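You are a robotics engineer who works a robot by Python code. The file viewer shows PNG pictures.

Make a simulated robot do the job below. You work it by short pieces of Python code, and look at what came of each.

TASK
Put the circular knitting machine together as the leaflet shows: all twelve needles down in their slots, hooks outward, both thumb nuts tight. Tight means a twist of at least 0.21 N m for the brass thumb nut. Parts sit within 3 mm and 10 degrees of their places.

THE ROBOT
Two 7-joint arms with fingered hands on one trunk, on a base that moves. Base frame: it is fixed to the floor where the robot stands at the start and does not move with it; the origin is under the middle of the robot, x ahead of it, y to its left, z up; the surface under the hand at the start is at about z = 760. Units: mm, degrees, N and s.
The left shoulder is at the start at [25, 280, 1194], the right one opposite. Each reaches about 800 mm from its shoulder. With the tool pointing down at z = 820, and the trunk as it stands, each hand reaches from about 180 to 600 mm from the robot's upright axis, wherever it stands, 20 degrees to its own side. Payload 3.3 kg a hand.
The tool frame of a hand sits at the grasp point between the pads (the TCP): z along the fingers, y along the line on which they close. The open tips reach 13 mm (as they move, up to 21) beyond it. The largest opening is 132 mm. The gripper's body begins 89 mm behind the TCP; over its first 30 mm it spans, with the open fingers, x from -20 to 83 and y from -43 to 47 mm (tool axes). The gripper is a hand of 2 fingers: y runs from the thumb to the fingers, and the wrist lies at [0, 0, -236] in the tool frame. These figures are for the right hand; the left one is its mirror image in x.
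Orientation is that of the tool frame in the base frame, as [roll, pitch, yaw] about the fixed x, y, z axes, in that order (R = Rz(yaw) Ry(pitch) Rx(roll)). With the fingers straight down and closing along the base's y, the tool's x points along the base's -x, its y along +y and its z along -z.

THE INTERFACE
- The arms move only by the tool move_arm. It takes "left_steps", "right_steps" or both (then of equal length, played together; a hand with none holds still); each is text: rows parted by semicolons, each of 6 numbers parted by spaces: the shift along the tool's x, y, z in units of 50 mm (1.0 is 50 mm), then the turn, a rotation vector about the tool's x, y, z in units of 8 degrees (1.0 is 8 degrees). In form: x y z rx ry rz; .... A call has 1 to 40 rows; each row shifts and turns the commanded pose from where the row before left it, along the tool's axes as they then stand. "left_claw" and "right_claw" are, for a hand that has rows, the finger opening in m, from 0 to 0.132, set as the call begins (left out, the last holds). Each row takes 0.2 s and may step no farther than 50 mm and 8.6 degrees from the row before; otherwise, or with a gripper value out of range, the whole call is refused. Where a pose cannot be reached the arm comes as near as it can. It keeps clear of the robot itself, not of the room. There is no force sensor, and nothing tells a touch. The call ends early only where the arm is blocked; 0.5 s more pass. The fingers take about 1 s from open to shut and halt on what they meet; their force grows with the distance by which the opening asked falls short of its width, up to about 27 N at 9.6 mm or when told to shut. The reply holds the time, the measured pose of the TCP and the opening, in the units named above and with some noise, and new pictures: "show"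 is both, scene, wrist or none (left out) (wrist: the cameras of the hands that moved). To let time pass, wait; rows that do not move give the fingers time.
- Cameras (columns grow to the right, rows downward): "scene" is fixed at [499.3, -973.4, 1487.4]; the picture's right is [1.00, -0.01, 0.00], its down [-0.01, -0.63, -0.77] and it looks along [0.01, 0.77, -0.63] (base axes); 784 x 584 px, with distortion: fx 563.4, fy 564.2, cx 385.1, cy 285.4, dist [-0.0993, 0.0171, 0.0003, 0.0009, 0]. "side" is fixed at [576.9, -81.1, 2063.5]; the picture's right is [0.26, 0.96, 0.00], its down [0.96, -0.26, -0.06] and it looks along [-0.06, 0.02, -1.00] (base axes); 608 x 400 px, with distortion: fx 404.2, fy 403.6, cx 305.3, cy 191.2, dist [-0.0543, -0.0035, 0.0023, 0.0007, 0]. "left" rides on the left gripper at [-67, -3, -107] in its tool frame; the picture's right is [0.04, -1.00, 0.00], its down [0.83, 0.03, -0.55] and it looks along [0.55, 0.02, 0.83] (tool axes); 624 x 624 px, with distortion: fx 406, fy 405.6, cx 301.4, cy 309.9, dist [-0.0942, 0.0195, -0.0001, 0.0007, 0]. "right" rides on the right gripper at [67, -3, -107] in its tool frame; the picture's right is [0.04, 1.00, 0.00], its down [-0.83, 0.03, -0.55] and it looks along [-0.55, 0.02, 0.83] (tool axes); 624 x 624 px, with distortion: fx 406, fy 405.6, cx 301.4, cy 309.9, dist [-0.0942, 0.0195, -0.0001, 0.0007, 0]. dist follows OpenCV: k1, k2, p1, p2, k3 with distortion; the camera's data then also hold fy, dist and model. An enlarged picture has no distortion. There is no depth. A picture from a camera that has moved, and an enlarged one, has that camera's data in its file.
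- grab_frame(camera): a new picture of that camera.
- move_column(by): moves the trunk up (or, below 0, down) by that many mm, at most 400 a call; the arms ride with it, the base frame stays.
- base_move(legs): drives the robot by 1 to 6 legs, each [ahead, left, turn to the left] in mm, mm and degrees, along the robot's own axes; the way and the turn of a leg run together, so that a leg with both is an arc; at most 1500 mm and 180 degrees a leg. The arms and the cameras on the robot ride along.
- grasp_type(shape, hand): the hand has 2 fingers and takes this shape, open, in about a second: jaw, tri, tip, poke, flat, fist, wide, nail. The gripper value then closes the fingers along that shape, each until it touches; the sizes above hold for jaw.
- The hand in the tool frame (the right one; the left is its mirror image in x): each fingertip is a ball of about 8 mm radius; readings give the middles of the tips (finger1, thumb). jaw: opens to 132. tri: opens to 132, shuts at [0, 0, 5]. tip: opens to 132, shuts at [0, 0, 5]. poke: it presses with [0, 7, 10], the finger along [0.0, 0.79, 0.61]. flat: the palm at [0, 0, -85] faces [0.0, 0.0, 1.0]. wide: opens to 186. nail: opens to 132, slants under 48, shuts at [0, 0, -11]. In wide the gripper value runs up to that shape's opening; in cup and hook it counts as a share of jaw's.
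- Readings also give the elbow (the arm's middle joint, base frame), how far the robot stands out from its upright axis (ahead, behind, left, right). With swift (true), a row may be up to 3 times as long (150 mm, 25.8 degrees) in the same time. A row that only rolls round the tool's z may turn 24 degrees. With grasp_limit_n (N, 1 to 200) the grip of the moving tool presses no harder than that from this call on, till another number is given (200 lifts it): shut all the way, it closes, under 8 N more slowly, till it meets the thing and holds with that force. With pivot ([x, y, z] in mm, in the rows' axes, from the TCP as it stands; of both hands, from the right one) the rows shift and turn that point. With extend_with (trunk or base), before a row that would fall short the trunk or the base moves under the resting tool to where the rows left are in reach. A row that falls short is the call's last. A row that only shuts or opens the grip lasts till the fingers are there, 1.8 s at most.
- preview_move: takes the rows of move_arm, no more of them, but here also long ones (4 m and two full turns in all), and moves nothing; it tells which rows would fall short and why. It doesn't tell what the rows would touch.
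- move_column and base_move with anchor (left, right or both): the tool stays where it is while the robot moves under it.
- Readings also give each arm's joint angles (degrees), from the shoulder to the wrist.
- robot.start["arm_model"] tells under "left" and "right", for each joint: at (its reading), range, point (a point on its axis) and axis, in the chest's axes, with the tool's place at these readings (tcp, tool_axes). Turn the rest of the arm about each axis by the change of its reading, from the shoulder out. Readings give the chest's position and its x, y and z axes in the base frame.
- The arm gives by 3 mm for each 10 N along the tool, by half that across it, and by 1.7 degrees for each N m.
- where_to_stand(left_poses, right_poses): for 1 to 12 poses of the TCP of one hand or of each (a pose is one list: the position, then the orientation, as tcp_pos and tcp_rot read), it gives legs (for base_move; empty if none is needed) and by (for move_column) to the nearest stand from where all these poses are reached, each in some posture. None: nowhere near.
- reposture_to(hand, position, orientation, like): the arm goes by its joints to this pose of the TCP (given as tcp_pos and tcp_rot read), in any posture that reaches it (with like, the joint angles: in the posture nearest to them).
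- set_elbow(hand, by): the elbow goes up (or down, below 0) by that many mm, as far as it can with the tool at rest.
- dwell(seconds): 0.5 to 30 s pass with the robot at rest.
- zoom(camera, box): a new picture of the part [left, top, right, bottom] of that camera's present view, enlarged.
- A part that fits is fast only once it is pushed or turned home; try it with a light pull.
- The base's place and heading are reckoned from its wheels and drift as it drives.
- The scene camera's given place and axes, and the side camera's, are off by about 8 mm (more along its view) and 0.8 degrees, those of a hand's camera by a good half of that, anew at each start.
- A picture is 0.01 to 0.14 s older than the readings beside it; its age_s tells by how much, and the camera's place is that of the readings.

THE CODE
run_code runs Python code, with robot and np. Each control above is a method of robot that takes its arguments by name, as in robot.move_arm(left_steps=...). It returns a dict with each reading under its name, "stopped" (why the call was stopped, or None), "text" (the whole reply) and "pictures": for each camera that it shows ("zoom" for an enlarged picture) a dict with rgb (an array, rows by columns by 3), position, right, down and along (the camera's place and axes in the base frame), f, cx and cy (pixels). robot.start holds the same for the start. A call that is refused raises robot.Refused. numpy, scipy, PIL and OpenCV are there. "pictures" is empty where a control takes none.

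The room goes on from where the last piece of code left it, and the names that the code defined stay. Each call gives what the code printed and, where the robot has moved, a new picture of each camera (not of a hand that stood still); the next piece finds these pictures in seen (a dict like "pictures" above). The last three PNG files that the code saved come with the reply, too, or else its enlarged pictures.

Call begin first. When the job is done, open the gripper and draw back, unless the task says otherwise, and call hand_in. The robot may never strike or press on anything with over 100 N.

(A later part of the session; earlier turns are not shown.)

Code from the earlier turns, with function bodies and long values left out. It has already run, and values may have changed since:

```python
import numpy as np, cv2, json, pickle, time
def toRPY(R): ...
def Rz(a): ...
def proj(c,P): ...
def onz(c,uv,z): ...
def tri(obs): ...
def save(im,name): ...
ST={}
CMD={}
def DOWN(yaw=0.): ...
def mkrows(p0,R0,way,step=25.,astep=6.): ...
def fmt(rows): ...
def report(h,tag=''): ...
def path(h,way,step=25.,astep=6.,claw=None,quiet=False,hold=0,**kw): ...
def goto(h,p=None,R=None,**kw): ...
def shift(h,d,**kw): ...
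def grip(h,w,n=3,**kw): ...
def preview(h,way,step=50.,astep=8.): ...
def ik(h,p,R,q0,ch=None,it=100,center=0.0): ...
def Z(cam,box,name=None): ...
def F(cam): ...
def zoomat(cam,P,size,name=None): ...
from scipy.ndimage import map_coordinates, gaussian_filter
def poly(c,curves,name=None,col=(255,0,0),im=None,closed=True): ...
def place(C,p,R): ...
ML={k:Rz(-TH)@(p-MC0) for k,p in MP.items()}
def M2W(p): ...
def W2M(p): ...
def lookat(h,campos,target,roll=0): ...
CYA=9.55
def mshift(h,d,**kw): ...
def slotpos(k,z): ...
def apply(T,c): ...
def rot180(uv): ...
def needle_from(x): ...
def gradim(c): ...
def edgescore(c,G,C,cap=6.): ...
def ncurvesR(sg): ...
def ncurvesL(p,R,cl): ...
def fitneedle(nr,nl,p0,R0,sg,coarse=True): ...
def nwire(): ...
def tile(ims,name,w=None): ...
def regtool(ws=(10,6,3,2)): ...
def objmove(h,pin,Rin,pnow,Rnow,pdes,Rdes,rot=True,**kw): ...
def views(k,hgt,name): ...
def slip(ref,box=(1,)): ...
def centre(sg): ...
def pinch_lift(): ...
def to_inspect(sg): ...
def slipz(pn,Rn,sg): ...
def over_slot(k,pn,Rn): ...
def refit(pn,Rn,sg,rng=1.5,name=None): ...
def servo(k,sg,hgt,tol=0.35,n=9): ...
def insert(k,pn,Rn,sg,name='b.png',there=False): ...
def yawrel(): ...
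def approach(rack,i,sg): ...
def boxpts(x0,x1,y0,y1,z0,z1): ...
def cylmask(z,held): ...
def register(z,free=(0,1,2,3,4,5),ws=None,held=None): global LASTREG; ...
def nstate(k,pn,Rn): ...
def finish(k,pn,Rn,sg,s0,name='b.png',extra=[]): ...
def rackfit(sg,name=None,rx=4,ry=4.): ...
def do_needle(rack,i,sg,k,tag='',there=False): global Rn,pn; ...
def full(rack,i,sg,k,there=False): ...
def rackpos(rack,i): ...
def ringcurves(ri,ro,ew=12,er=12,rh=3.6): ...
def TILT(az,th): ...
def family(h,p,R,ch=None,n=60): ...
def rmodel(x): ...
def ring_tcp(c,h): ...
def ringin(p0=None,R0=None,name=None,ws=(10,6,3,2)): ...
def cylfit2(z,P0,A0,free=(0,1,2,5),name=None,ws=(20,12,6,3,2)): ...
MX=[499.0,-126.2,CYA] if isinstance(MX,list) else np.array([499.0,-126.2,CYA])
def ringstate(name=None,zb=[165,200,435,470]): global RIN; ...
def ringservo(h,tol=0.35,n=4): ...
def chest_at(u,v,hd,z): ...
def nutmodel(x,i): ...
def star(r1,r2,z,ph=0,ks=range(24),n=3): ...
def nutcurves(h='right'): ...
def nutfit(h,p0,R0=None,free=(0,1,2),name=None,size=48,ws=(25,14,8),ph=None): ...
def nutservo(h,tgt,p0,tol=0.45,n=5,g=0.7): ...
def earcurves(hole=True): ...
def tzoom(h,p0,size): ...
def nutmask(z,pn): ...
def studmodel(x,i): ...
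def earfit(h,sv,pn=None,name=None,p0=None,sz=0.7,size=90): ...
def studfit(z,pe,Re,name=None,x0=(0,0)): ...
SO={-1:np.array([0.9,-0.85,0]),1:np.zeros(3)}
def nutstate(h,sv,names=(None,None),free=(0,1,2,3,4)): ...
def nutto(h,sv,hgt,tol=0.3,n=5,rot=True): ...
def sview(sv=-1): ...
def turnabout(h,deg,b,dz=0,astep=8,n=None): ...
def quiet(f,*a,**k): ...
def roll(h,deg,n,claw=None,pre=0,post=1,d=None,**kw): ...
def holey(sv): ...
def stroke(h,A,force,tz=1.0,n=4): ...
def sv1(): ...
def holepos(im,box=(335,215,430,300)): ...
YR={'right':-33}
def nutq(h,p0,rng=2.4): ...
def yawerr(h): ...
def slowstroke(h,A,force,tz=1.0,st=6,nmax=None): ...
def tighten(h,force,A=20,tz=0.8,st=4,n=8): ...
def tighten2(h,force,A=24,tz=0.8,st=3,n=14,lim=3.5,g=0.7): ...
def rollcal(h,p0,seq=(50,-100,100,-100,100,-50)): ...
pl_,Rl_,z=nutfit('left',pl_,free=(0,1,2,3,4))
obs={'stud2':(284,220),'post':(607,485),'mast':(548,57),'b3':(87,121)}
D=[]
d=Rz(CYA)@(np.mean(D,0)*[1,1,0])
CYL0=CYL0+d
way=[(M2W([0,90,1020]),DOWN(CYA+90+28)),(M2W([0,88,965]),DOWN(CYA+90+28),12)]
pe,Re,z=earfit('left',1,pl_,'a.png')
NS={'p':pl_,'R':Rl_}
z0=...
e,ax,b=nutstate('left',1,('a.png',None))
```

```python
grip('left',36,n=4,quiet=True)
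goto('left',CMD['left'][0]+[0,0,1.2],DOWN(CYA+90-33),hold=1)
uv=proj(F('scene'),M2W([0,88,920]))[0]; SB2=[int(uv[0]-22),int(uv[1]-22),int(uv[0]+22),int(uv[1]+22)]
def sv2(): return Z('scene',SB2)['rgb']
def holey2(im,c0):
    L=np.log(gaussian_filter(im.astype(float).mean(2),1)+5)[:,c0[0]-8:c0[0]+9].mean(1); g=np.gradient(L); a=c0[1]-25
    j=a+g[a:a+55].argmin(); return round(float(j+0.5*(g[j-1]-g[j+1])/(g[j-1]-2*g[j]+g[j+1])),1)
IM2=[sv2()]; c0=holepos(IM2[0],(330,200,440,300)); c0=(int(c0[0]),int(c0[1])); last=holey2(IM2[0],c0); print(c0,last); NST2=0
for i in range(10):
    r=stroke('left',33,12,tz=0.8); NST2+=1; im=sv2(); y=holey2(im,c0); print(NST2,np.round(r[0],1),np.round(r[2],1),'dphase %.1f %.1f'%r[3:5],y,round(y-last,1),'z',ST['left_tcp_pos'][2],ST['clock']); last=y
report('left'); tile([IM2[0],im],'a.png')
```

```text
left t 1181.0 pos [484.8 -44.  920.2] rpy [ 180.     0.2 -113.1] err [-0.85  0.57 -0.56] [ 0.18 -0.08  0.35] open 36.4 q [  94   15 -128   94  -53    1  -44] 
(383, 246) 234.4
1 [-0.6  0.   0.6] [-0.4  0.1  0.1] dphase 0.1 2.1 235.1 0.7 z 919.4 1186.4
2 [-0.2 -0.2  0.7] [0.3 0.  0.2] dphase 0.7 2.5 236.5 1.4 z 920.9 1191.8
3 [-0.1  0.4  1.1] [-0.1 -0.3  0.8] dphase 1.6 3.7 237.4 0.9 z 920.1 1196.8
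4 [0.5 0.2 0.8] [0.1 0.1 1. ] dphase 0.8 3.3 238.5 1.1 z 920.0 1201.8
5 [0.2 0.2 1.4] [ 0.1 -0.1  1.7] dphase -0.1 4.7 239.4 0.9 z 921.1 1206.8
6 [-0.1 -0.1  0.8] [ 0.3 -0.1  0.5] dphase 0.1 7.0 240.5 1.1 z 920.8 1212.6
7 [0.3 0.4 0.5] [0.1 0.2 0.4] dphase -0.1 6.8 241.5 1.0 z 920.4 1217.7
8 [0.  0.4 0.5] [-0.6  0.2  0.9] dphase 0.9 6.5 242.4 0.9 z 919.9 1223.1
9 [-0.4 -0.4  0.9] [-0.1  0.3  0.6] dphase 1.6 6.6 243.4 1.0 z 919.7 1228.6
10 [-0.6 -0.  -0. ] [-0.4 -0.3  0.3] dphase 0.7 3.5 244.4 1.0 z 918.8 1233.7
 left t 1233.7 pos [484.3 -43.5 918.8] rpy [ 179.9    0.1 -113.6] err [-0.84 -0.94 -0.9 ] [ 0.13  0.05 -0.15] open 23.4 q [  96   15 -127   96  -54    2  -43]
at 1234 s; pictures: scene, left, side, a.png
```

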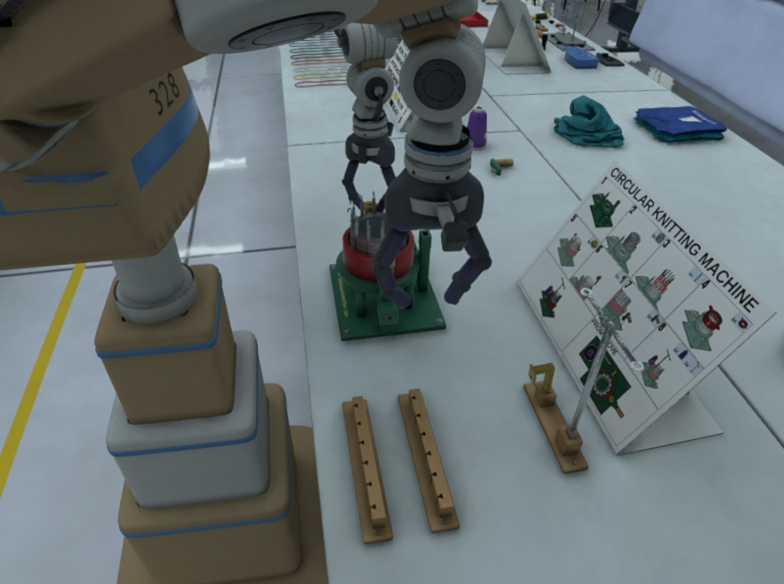

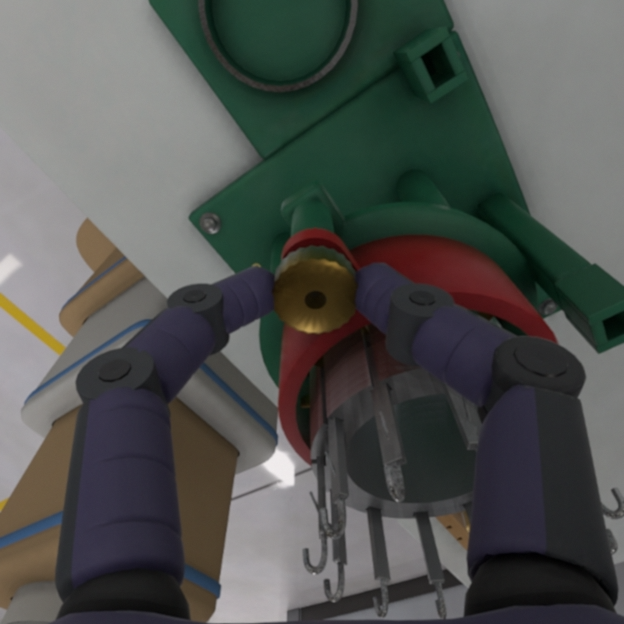

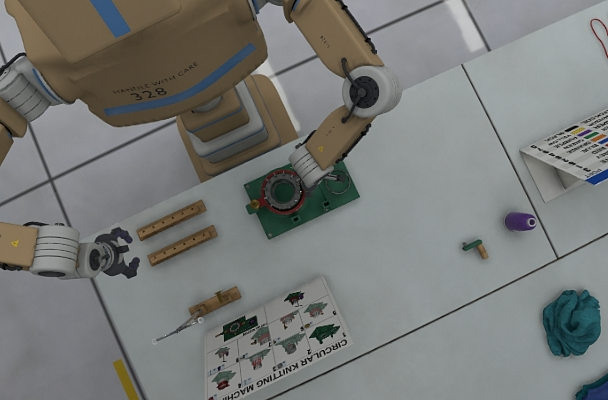

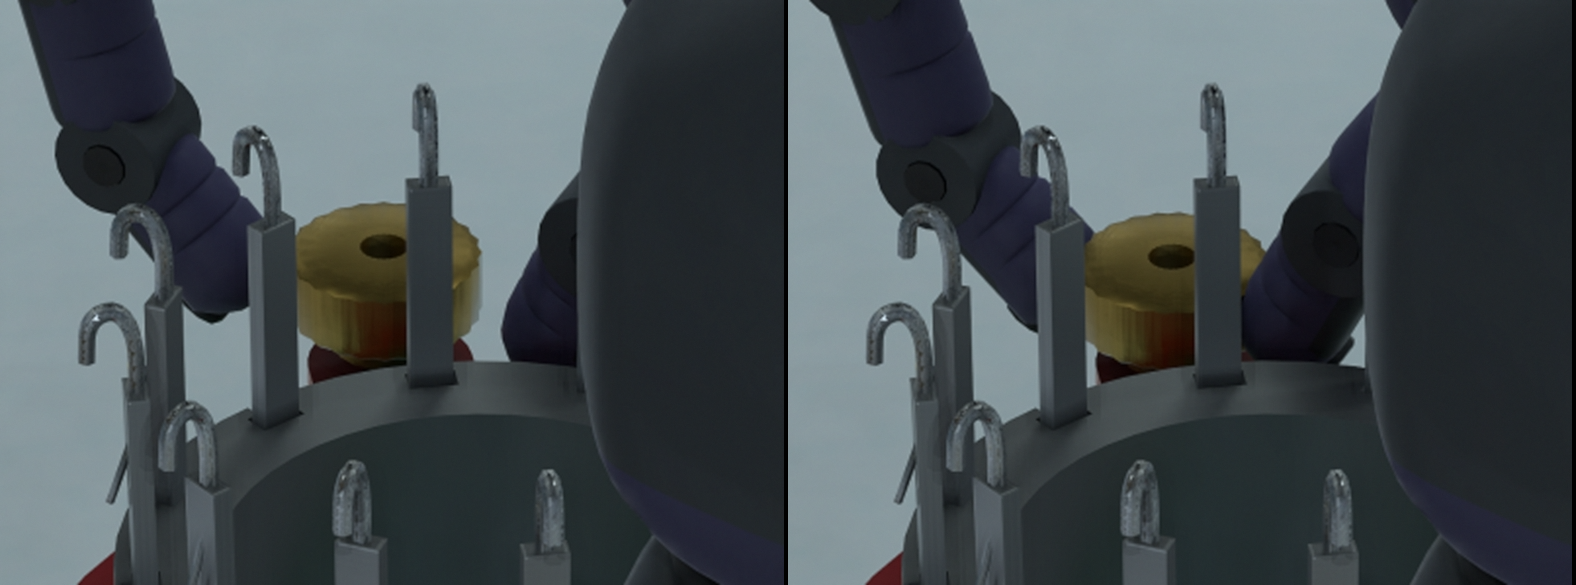

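```python
roll('left',3,1,claw=36,pre=3)
for i in range(20):
    r=stroke('left',30,12,tz=0.8); NST2+=1; im=sv2(); y=holey2(im,(c0[0],c0[1]+10)); print(NST2,np.round(r[0],1),np.round(r[2],1),'dphase %.1f %.1f'%r[3:5],y,round(y-last,1),'z',ST['left_tcp_pos'][2],ST['clock'])
    if y-last<0.45: break
    last=y
report('left'); tile([IM2[0],im],'a.png')
```

```text
11 [-0.  -0.9  0.6] [-0.6 -0.5  0.3] dphase -0.2 3.0 245.4 1.0 z 918.7 1240.3
12 [-0.3 -0.5  1. ] [-0.2 -0.4  0.5] dphase 0.2 2.2 246.3 0.9 z 918.5 1245.1
13 [-0.2 -0.4  1.3] [-0.3 -0.3  0.8] dphase 0.2 1.5 247.2 0.9 z 918.7 1250.3
14 [-0.2 -0.4  1. ] [-0.1  0.2  0.9] dphase -0.1 1.2 248.2 1.0 z 920.1 1255.3
15 [-0.2  0.3  0.8] [-0.4  0.2  0.7] dphase 0.0 1.0 249.1 0.9 z 919.4 1260.4
16 [-0.8 -0.2  1.5] [-0.4 -0.9  0.7] dphase -0.3 1.0 250.2 1.1 z 918.5 1265.7
17 [ 0.5 -0.4  1.6] [-0.2 -0.3  1.3] dphase 0.4 0.4 251.2 1.0 z 918.3 1270.7
18 [ 0.5 -0.2  1.4] [-0.  -0.5  1. ] dphase -0.0 0.4 252.1 0.9 z 919.4 1275.4
19 [-0.3 -0.6  1.4] [-0.4 -0.3  1. ] dphase 0.2 0.2 253.3 1.2 z 918.8 1280.7
20 [ 0.4 -0.6  1.6] [ 0.4 -0.5  1.6] dphase -0.4 0.4 254.2 0.9 z 918.6 1285.7
21 [-0.1 -0.6  1. ] [-0.1 -0.1  0.5] dphase -0.1 0.1 255.3 1.1 z 917.4 1292.0
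22 [ 0.5 -0.3  1.4] [ 0.1 -0.5  1.1] dphase -0.5 0.1 256.2 0.9 z 918.5 1297.1
23 [ 0.1 -0.4  0.7] [0.2 0.  0.8] dphase -0.0 0.1 257.3 1.1 z 916.8 1302.7
24 [-0.2  0.7  1.5] [0.2 0.4 1.4] dphase 0.1 2.5 258.1 0.8 z 916.9 1307.6
25 [-0.  -0.3  0.8] [-1.3  0.2  0.4] dphase -0.1 -0.4 258.2 0.1 z 916.3 1314.1
 left t 1314.1 pos [484.5 -44.6 916.3] rpy [ 180.     0.  -110.2] err [-0.18 -1.53 -1.38] [-0.   -0.    0.25] open 23.7 q [  92   17 -122   94  -58    0  -42]
at 1314 s; pictures: scene, left, side, a.png
```

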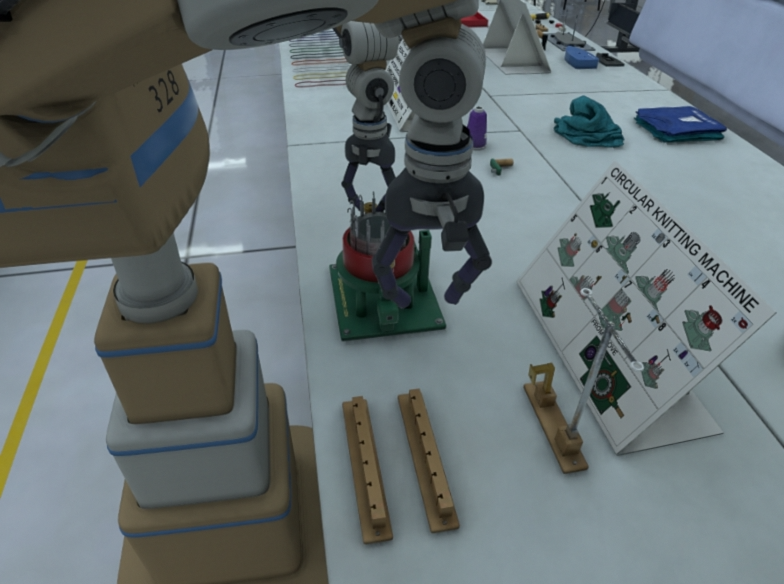

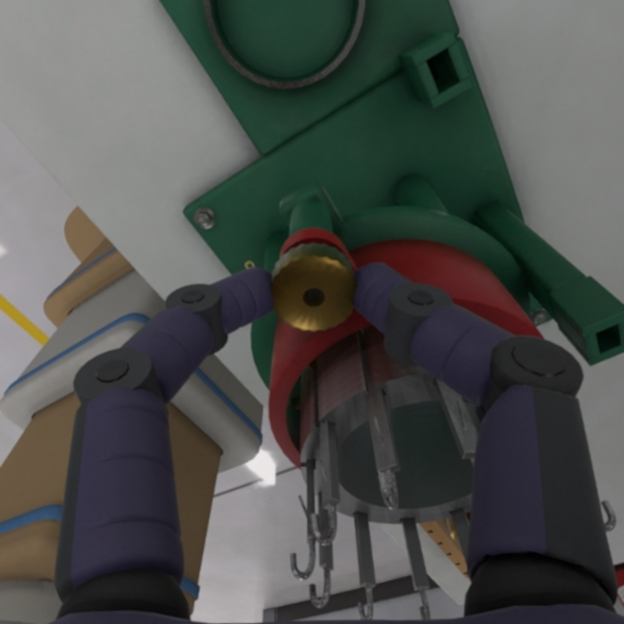

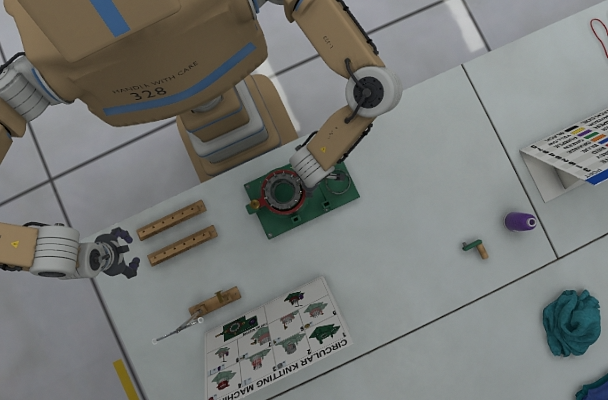

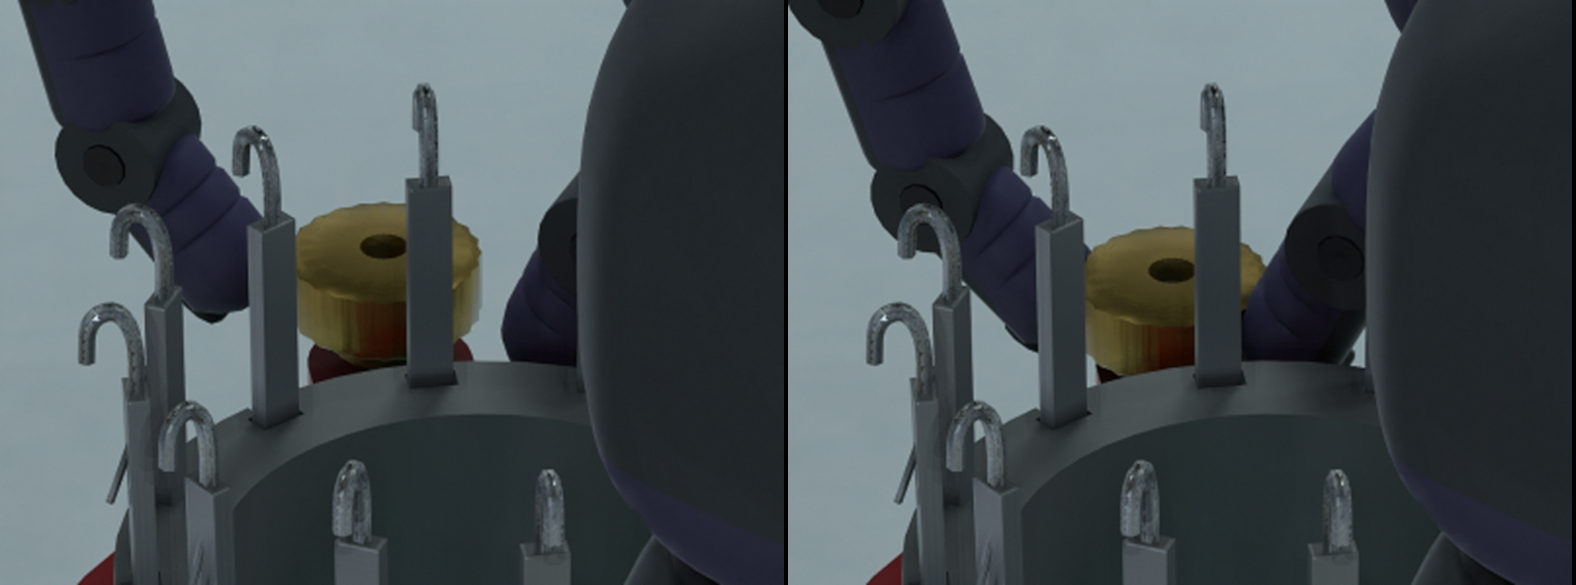

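```python
YR['left']=-30
R2=[tighten2('left',20,A=28,tz=0.7,st=4,n=12,lim=3.0)]
R2.append(tighten2('left',200,A=28,tz=0.7,st=3,n=15,lim=3.0))
im=sv2(); print(holey2(im,(c0[0],c0[1]+10))); save(im,'a.png')
```

```text
force 20 nut turned [ 0.1  0.5 -0.   0.   0.4  0.4  2.5  2.9  2.9  3.7  2.7  3.5  3.7] sum 23.3 
   x [-1.  -1.3  0.3  0.9 -0.1 -0.4 -0.3  0.1  0.3  0.2  0.5  0.4  0.4] 
   yaw lag free [0.15 0.05 0.05 0.15 0.05] loaded [0.25 0.05 0.05 0.05 0.35 0.45 0.35 0.35 0.25 0.55 0.65 0.55]
force 200 nut turned [-0.9  0.3  0.9  0.3  0.3  0.7  3.   2.3  2.2  2.6  2.1  2.8  2.5  2.7  2.7  2.4] sum 26.9 
   x [-0.4 -0.2  0.1  0.3  0.4  0.1  0.   0.1  0.4  0.1  0.  -0.  -0.1  0.   0.1 -0. ] 
   yaw lag free [0.05 0.15 0.05 0.05] loaded [ 0.25 -0.05  0.15  0.35  0.75  0.45  0.35  0.55  0.45  0.65  0.55  0.65  0.55  0.65  0.75]
258.0
at 1349 s; pictures: scene, left, side, a.png
```

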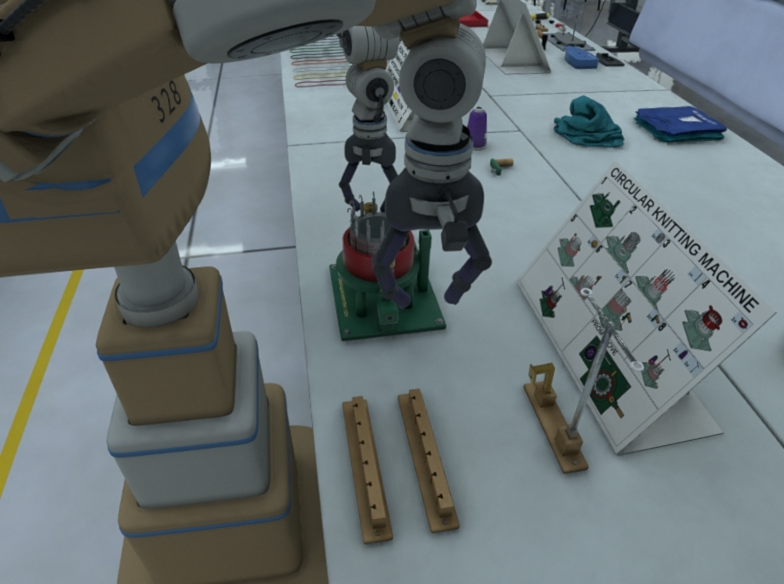

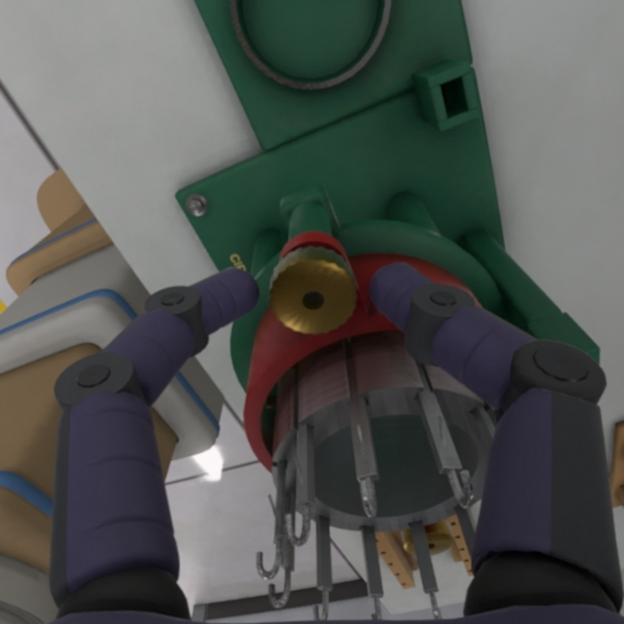

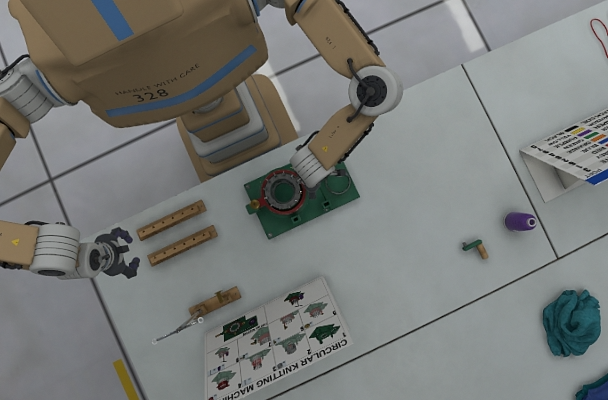

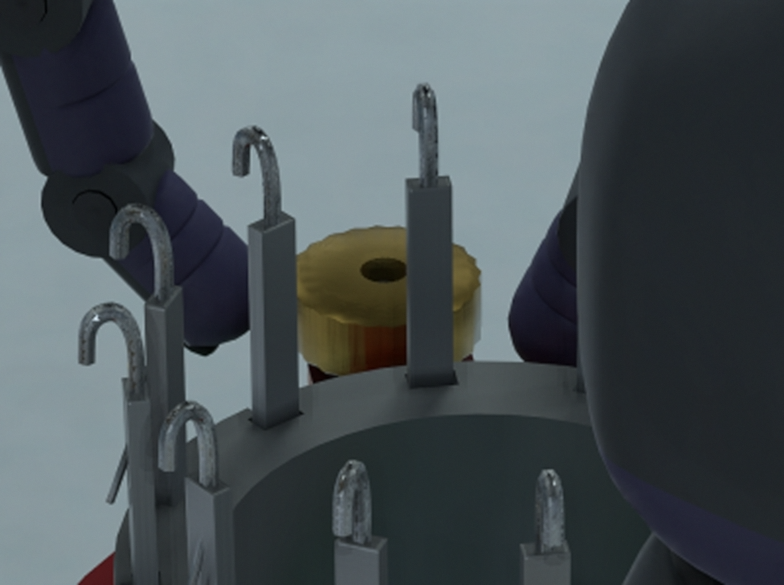

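```python
R2.append(tighten2('left',200,A=24,tz=0.7,st=3,n=12,lim=2.5))
im=sv2(); print(holey2(im,(c0[0],c0[1]+10)))
goto('left',None,DOWN(CYA+90),quiet=True); shift('left',[0,0,110],step=15,hold=1)
save(F('left')['rgb'],'a.png')
```

```text
force 200 nut turned [-0.3 -0.2  0.6  0.5  0.9  2.1  2.5  2.2  2.7  2.8  2.3 -0.8] sum 15.3 
   x [ 0.2  0.2  0.3  0.4  0.  -0.  -0.1  0.  -0.1  0.1  0.4  3.1] 
   yaw lag free [ 0.05 -0.05 -0.15 -0.25] loaded [ 0.15  0.25  0.55  0.65  0.85  0.55  0.85  0.75  0.65  0.65 -0.05]
258.0
 left t 1367.9 pos [ 482.7  -42.7 1026.8] rpy [-179.9    0.1  -80.5] err [-2.64 -0.35 -1.02] [ 0.12 -0.08 -0.05] open 37.4 q [ 107   22 -113  105  -70   11   -7]
at 1368 s; pictures: scene, left, side, a.png
```

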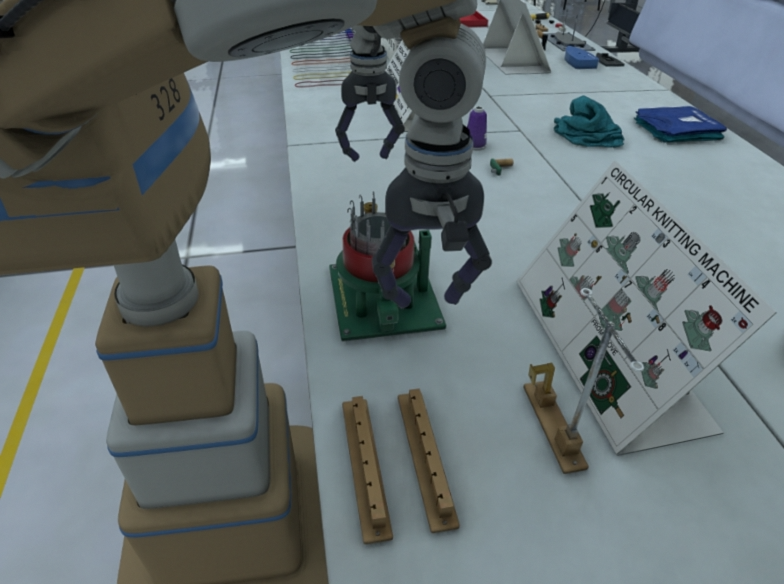

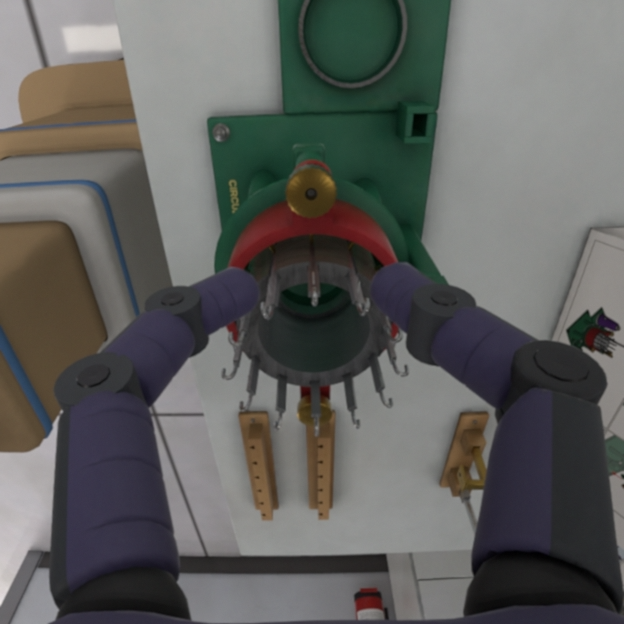

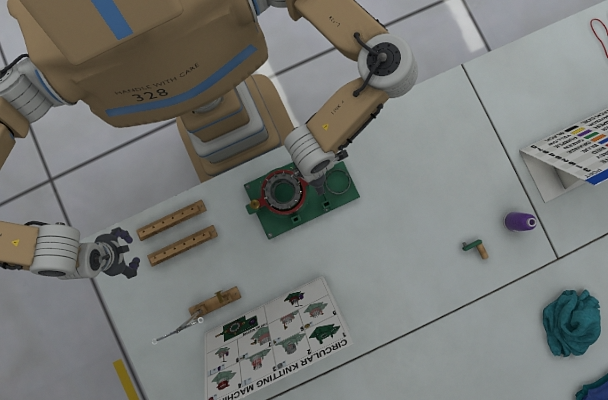

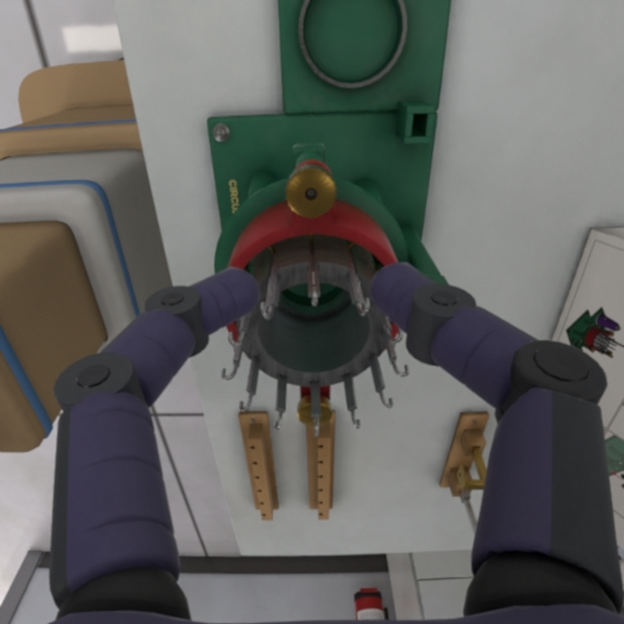

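```python
G0=M2W([208,-290,830])
zs=zoomat('scene',G0,150); zr=zoomat('right',G0,150); zl=zoomat('left',G0,150)
tile([zs['rgb'],zr['rgb'],np.rot90(zl['rgb'],2)],'a.png')
save(Z('scene',[560,262,660,342])['rgb'],'b.png')
```

```text
at 1368 s; pictures: b.png
```

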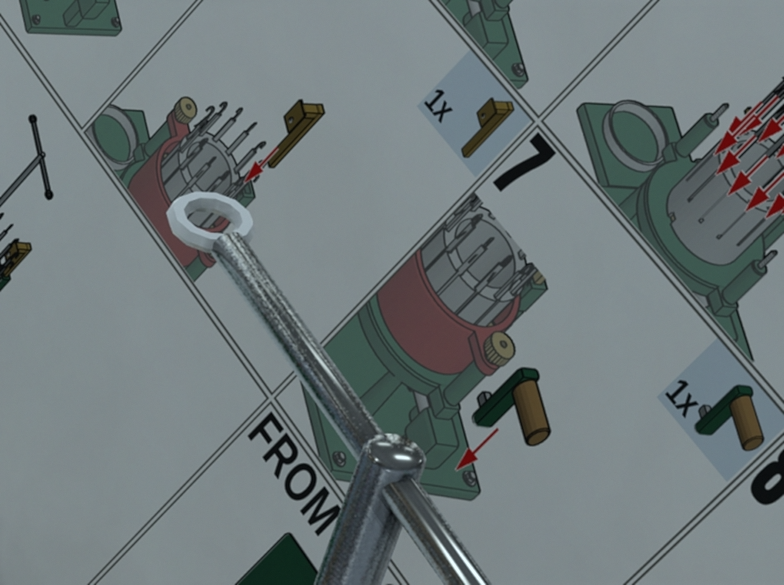

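View a.png

```text
The path a.png is not an absolute path, it should start with `/`. Maybe you meant /a.png?
```

```python
import os; print(os.getcwd())
save(zs['rgb'],'c.png'); save(zr['rgb'],'d.png'); save(np.rot90(zl['rgb'],2),'e.png')
```

```text
/workdir/runs/start0
at 1368 s; pictures: c.png, d.png, e.png
```

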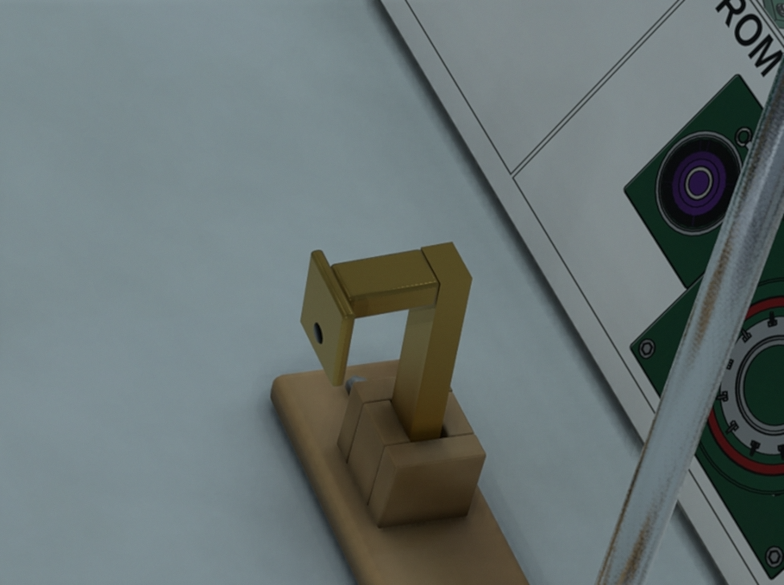

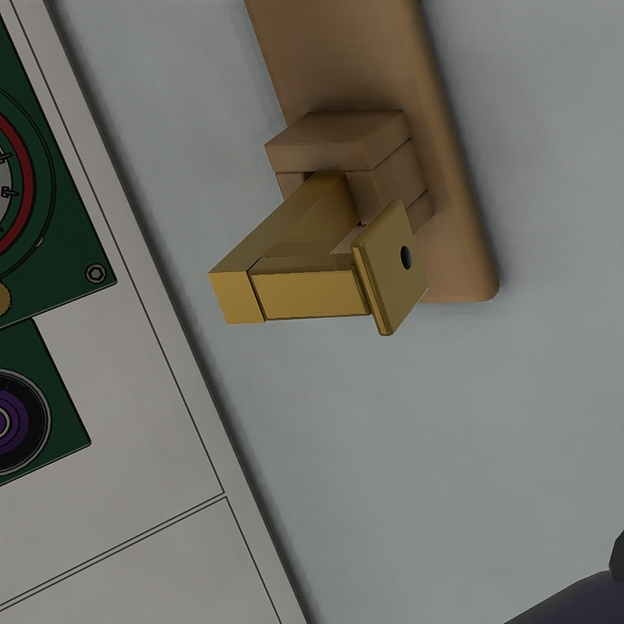

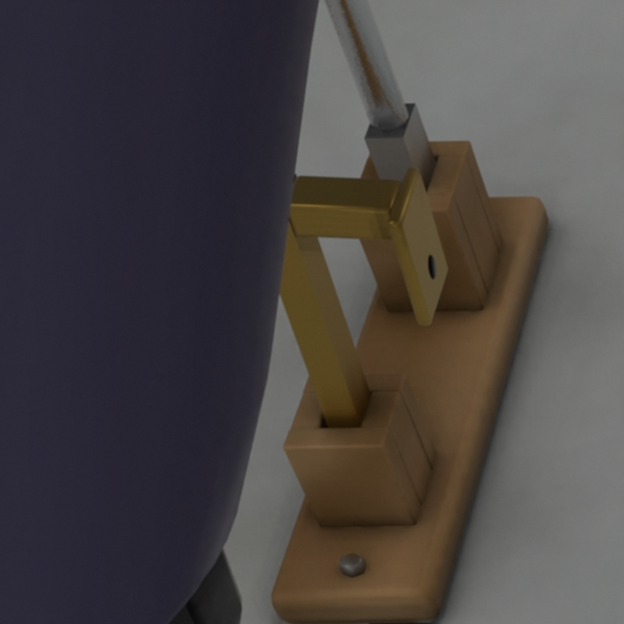

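```python
V=[(zs,zr,zl)]
cs=F('scene'); cd=F('side')
save(Z('side',[140,275,260,355])['rgb'],'a.png')
pr1,Rr1=lookat('right',M2W([20,-300,1010]),M2W([208,-330,890]))
print(W2M(pr1),toRPY(Rr1)); print(preview('right',[(pr1,Rr1)]))
for roll_ in (90,-90,180):
    p_,R_=lookat('right',M2W([20,-300,1010]),M2W([208,-330,890]),roll_); print(roll_,W2M(p_),toRPY(R_),preview('right',[(p_,R_)])[:150])
```

```text
[ 123.12 -315.91  940.15] [178.94  24.22 177.9 ]
every row is in reach
right fingertips at the last pose, as now bent (base frame): [[675.0, -397.0, 936.0], [673.0, -450.0, 936.0]]
90 [ 125.67 -313.37  943.53] [118.08 -19.22 118.61] every row is in reach
right fingertips at the last pose, as now bent (base frame): [[692.0, -418.0, 963.0], [662.0, -417.0, 919.0]]
-90 [ 124.03 -320.09  942.62] [-117.4   -15.05 -119.93] right hand would fall short: row 9 (row 9: the arm would meet the robot's body; short by 24.0 mm and 8.0 degrees; another posture of the arm reaches t
180 [ 126.58 -317.55  945.99] [ -60.81  -87.3  -118.68] right hand would fall short: row 9, 10, 11, 12, 13, 14, 15 (row 9: joint 3, 5 at its end (1 is at the shoulder); short by 3.0 mm and 2.0 degrees; anot
at 1368 s; pictures: scene, side, a.png
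```

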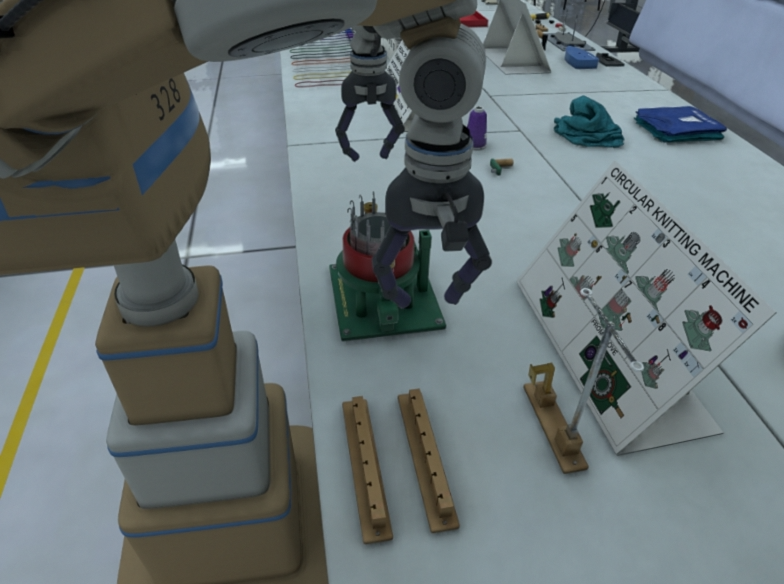

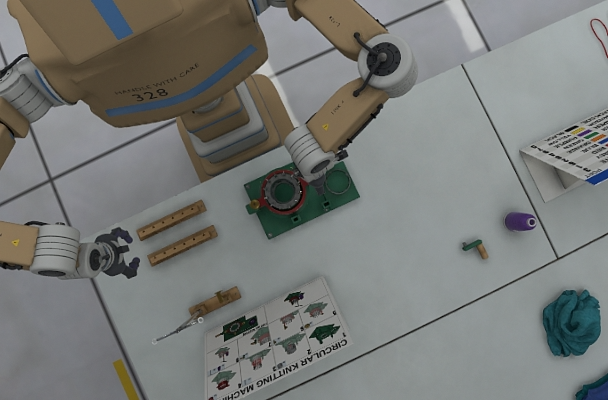

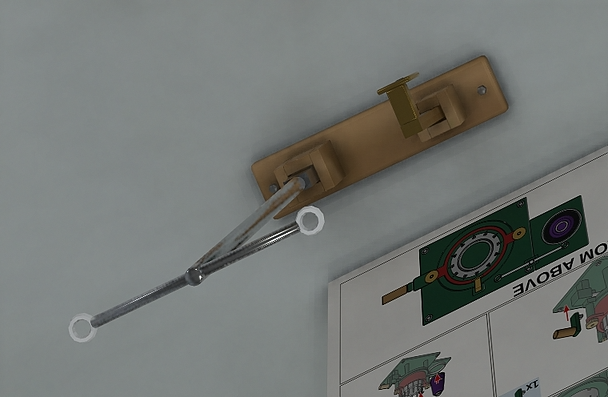

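```python
pr1,Rr1=lookat('right',M2W([-10,-320,1000]),M2W([208,-330,900]))
print(preview('right',[(pr1,Rr1)])[:100])
goto('right',pr1,Rr1,step=25,astep=8,claw=132,hold=1)
cA=F('right'); zA=zoomat('right',G0,130); save(zA['rgb'],'a.png'); zAm=zoomat('right',M2W([208,-370,810]),130); save(zAm['rgb'],'b.png')
```

```text
every row is in reach
right fingertips at the last pose, as now bent (base frame): [[654.0, -409.0, 
 right t 1370.9 pos [ 652.5 -434.5  945.2] rpy [ 178.3   31.9 -175.8] err [-1.83  0.33  0.62] [ 0.21 -0.07  0.17] open 131.2 q [  88   30 -116  102  -52  -38   71]
at 1371 s; pictures: scene, right, side, a.png, b.png
```

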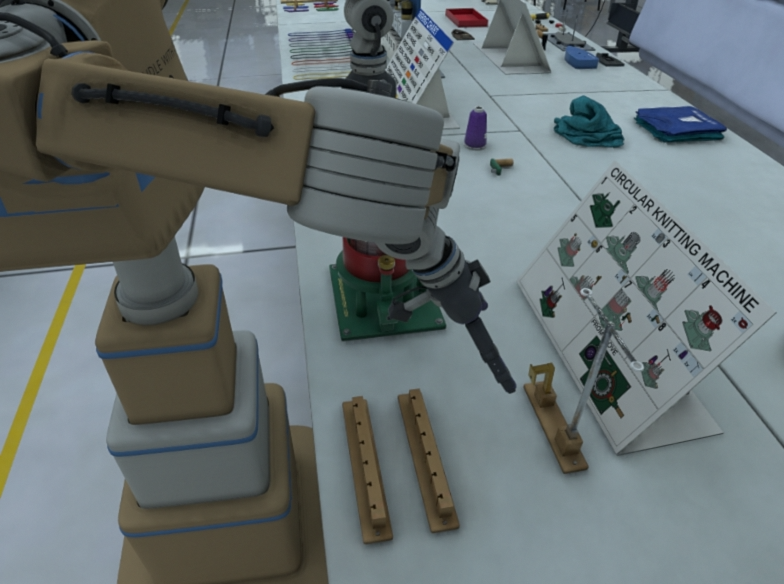

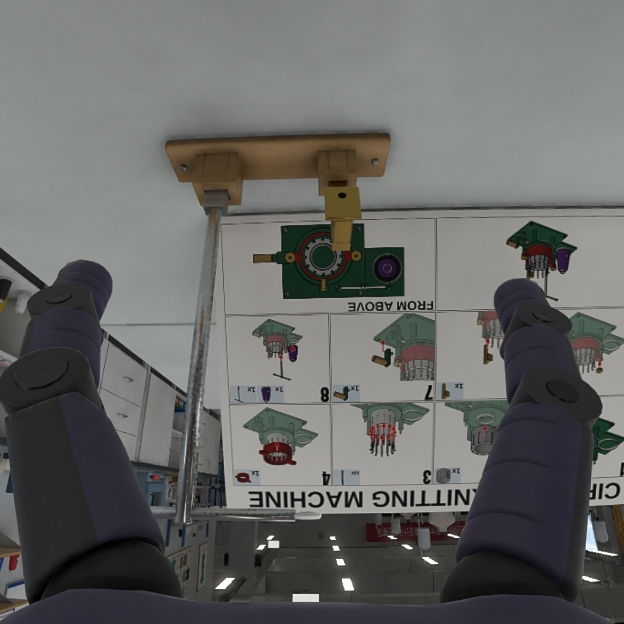

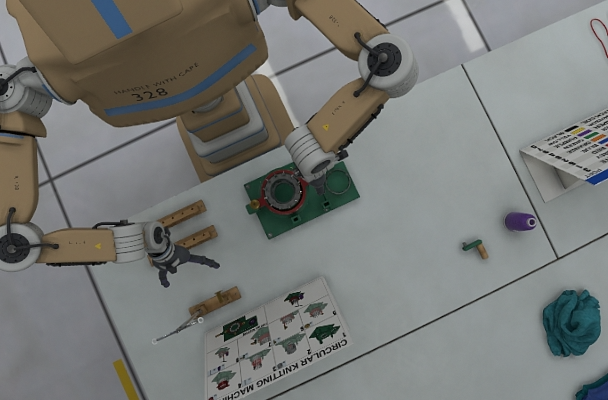

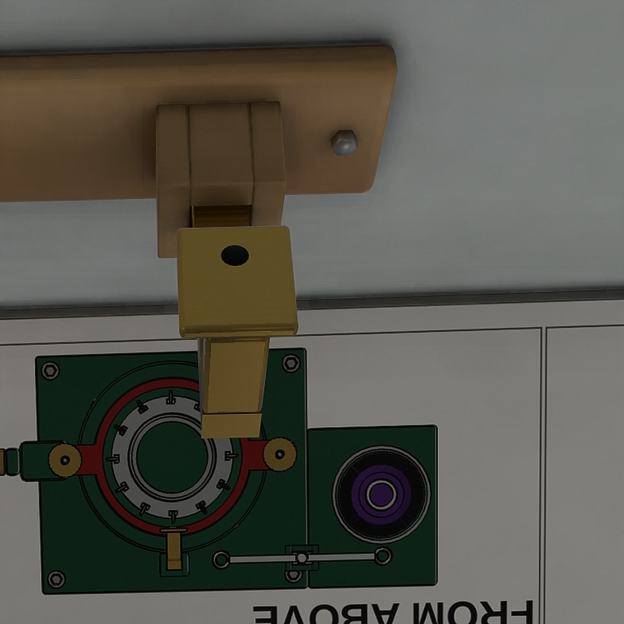

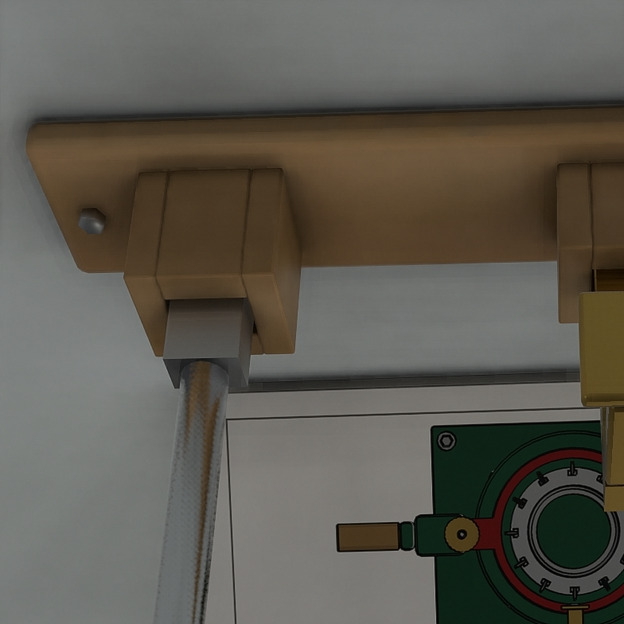

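```python
pts={'top+u-v':[(zr,(209,273)),(zA,(201,438))],'top-u-v':[(zr,(247,270)),(zA,(202,413))],'top-u+v':[(zr,(265,322)),(zA,(262,412))],'top+u+v':[(zr,(228,324)),(zA,(260,437))],
'plate top -v':[(zr,(358,247)),(zA,(180,330))],'plate top +v':[(zr,(391,335)),(zA,(298,328))],'plate bot -v':[(zr,(402,199)),(zA,(177,228))],'eye':[(zr,(406,258)),(zA,(235,255))],
'blk top -u-v':[(zr,(372,170)),(zA,(160,194))],'blk base -u-v':[(zr,(403,111)),(zA,(157,105))],'blk top +u-v':[(zr,(275,174)),(zA,(159,257))]}
GP={}
for k,o in pts.items():
    P,e=tri(o); GP[k]=P; print(k,W2M(P),e)
for k,o in {'mast top':[(cs,(609,326)),(cA,(184,516))],'ring+v':[(cs,(586.5,292.5)),(cA,(308,516))]}.items():
    P,e=tri(o); print(k,W2M(P),e)
save(np.rot90(Z('right',[140,470,340,560])['rgb'],2),'a.png')
```

```text
top+u-v [ 214.54 -312.07  853.87] [0.15, 0.15]
top-u-v [ 206.85 -312.07  852.91] [0.14, 0.14]
top-u+v [ 207.24 -300.02  852.81] [0.22, 0.22]
top+u+v [ 214.96 -300.03  853.63] [0.08, 0.08]
plate top -v [ 181.97 -316.45  851.7 ] [0.6, 0.6]
plate top +v [ 181.6  -295.41  851.77] [0.05, 0.05]
plate bot -v [ 182.92 -316.8   826.6 ] [0.03, 0.03]
eye [ 182.18 -306.    834.21] [0.13, 0.13]
blk top -u-v [ 196.79 -318.31  806.91] [1.79, 1.79]
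blk base -u-v [ 203.52 -319.62  773.49] [0.0, 0.0]
blk top +u-v [ 220.94 -317.76  803.71] [2.66, 2.66]
mast top [ 218.46 -394.12 1016.29] [2.48, 2.48]
ring+v [ 220.8  -328.17 1015.4 ] [2.2, 2.2]
at 1371 s; pictures: a.png
```

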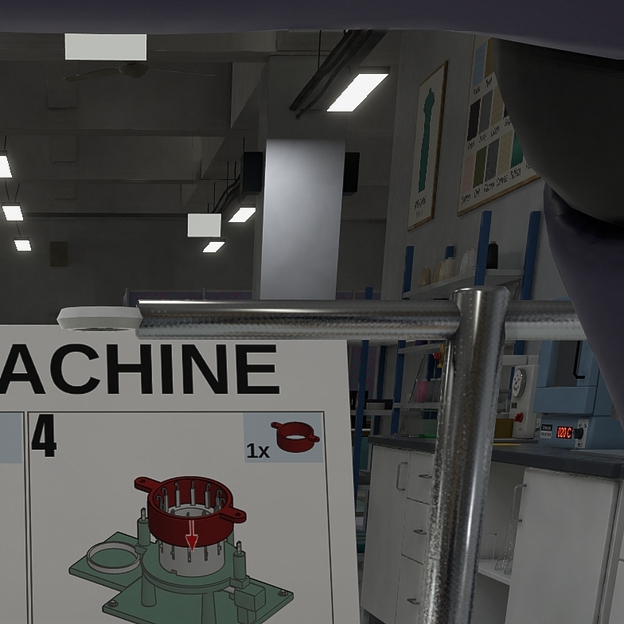

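```python
Rgd=TILT(CYA,40); print(Rgd)
GT=M2W([210.9,-306.0,853.3])
def pinch_tcp(P,R): return np.array(P)-R@[0,0,4.8]
Pp=M2W([210.9-7.5,-306.0,853.3-4.5])
Rm=CMD['right'][1]
way=[(M2W([60,-320,1010]),Rm@Rz(0)),(M2W([60,-320,1010]),Rm@Rz(-60)),(M2W([60,-320,1010]),Rm@Rz(-120)),(M2W([60,-320,1000]),Rgd),(pinch_tcp(Pp,Rgd)-Rgd[:,2]*60,Rgd)]
rows,p,R=mkrows(*CMD['right'],way+[(pinch_tcp(Pp,Rgd),Rgd)],50,15); print(len(rows)); print(robot.preview_move(right_steps=fmt(rows))['text'])
q=np.array(ST['right_joint angles'])
for w in way: q,e,a=ik('right',w[0],w[1],q); print(q.round(),round(e,1))
```

```text
[[ 0.76  0.17  0.63]
 [ 0.13 -0.99  0.11]
 [ 0.64 -0.   -0.77]]
20
every row is in reach
right fingertips at the last pose, as now bent (base frame): [[763.0, -472.0, 848.0], [737.0, -327.0, 849.0]]
[  97.   31. -112.  118.  -70.  -36.   89.] 0.0
[ 101.   29. -118.  119.  -65.  -34.   31.] 0.0
[ 105.   27. -124.  119.  -60.  -33.  -28.] 0.0
[ 105.   24. -134.  123.  -51.  -48.  -89.] 0.0
[  87.   17. -136.   83.  -26.  -35. -117.] 0.0
at 1371 s; pictures: scene, side
```

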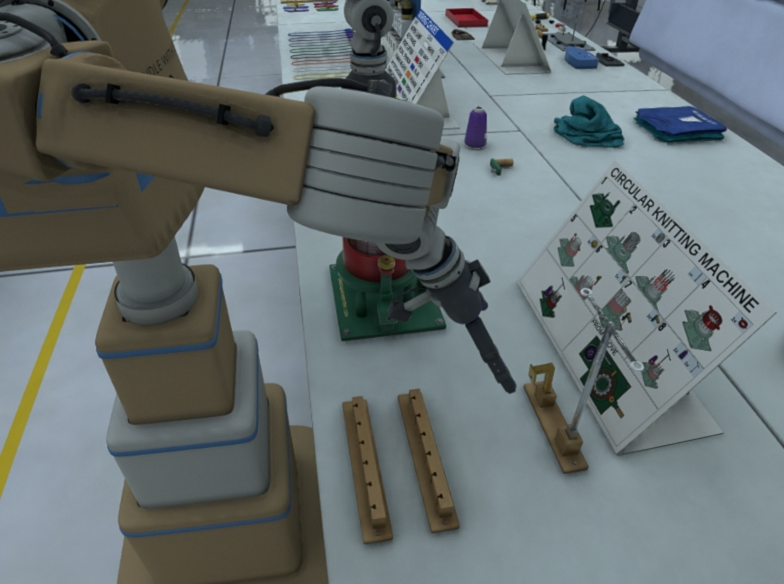

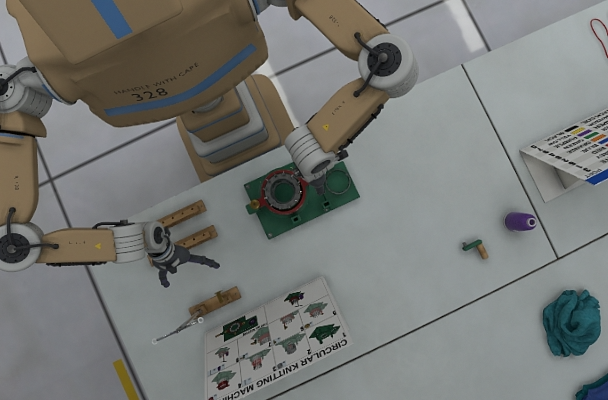

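```python
path('right',way,step=25,astep=8,claw=32,hold=1)
def box_edges(x0,x1,y0,y1,z0,z1):
    c=lambda i,j,k:np.array([(x0,x1)[i],(y0,y1)[j],(z0,z1)[k]],float); E=[]
    for a in (0,1):
        for b in (0,1): E+=[np.array([c(0,a,b),c(1,a,b)]),np.array([c(a,0,b),c(a,1,b)]),np.array([c(a,b,0),c(a,b,1)])]
    return E
GL=85.
def gwire(): return box_edges(-4,4,-6,6,-GL,0)+box_edges(-26,-4,-6,6,-8,0)+box_edges(-29,-26,-11,11,-26,0)
zB=zoomat('right',GT+[0,0,-10],80); zs2=zoomat('scene',GT+[0,0,-30],150)
save(poly(zB,place(gwire(),GT,Rz(CYA)),closed=False),'a.png'); save(zB['rgb'],'b.png')
tile([poly(z,place(gwire(),GT,Rz(CYA)),closed=False) for z in (zr,zA)],'c.png')
```

```text
right t 1378.4 pos [ 708.8 -407.9  898.3] rpy [180.  -39.8   9.7] err [-0.8  -1.26 -0.14] [-0.03  0.2   0.15] open 31.4 q [  80   22 -124   83  -28  -39 -128]
at 1378 s; pictures: scene, right, side, a.png, b.png, c.png
```

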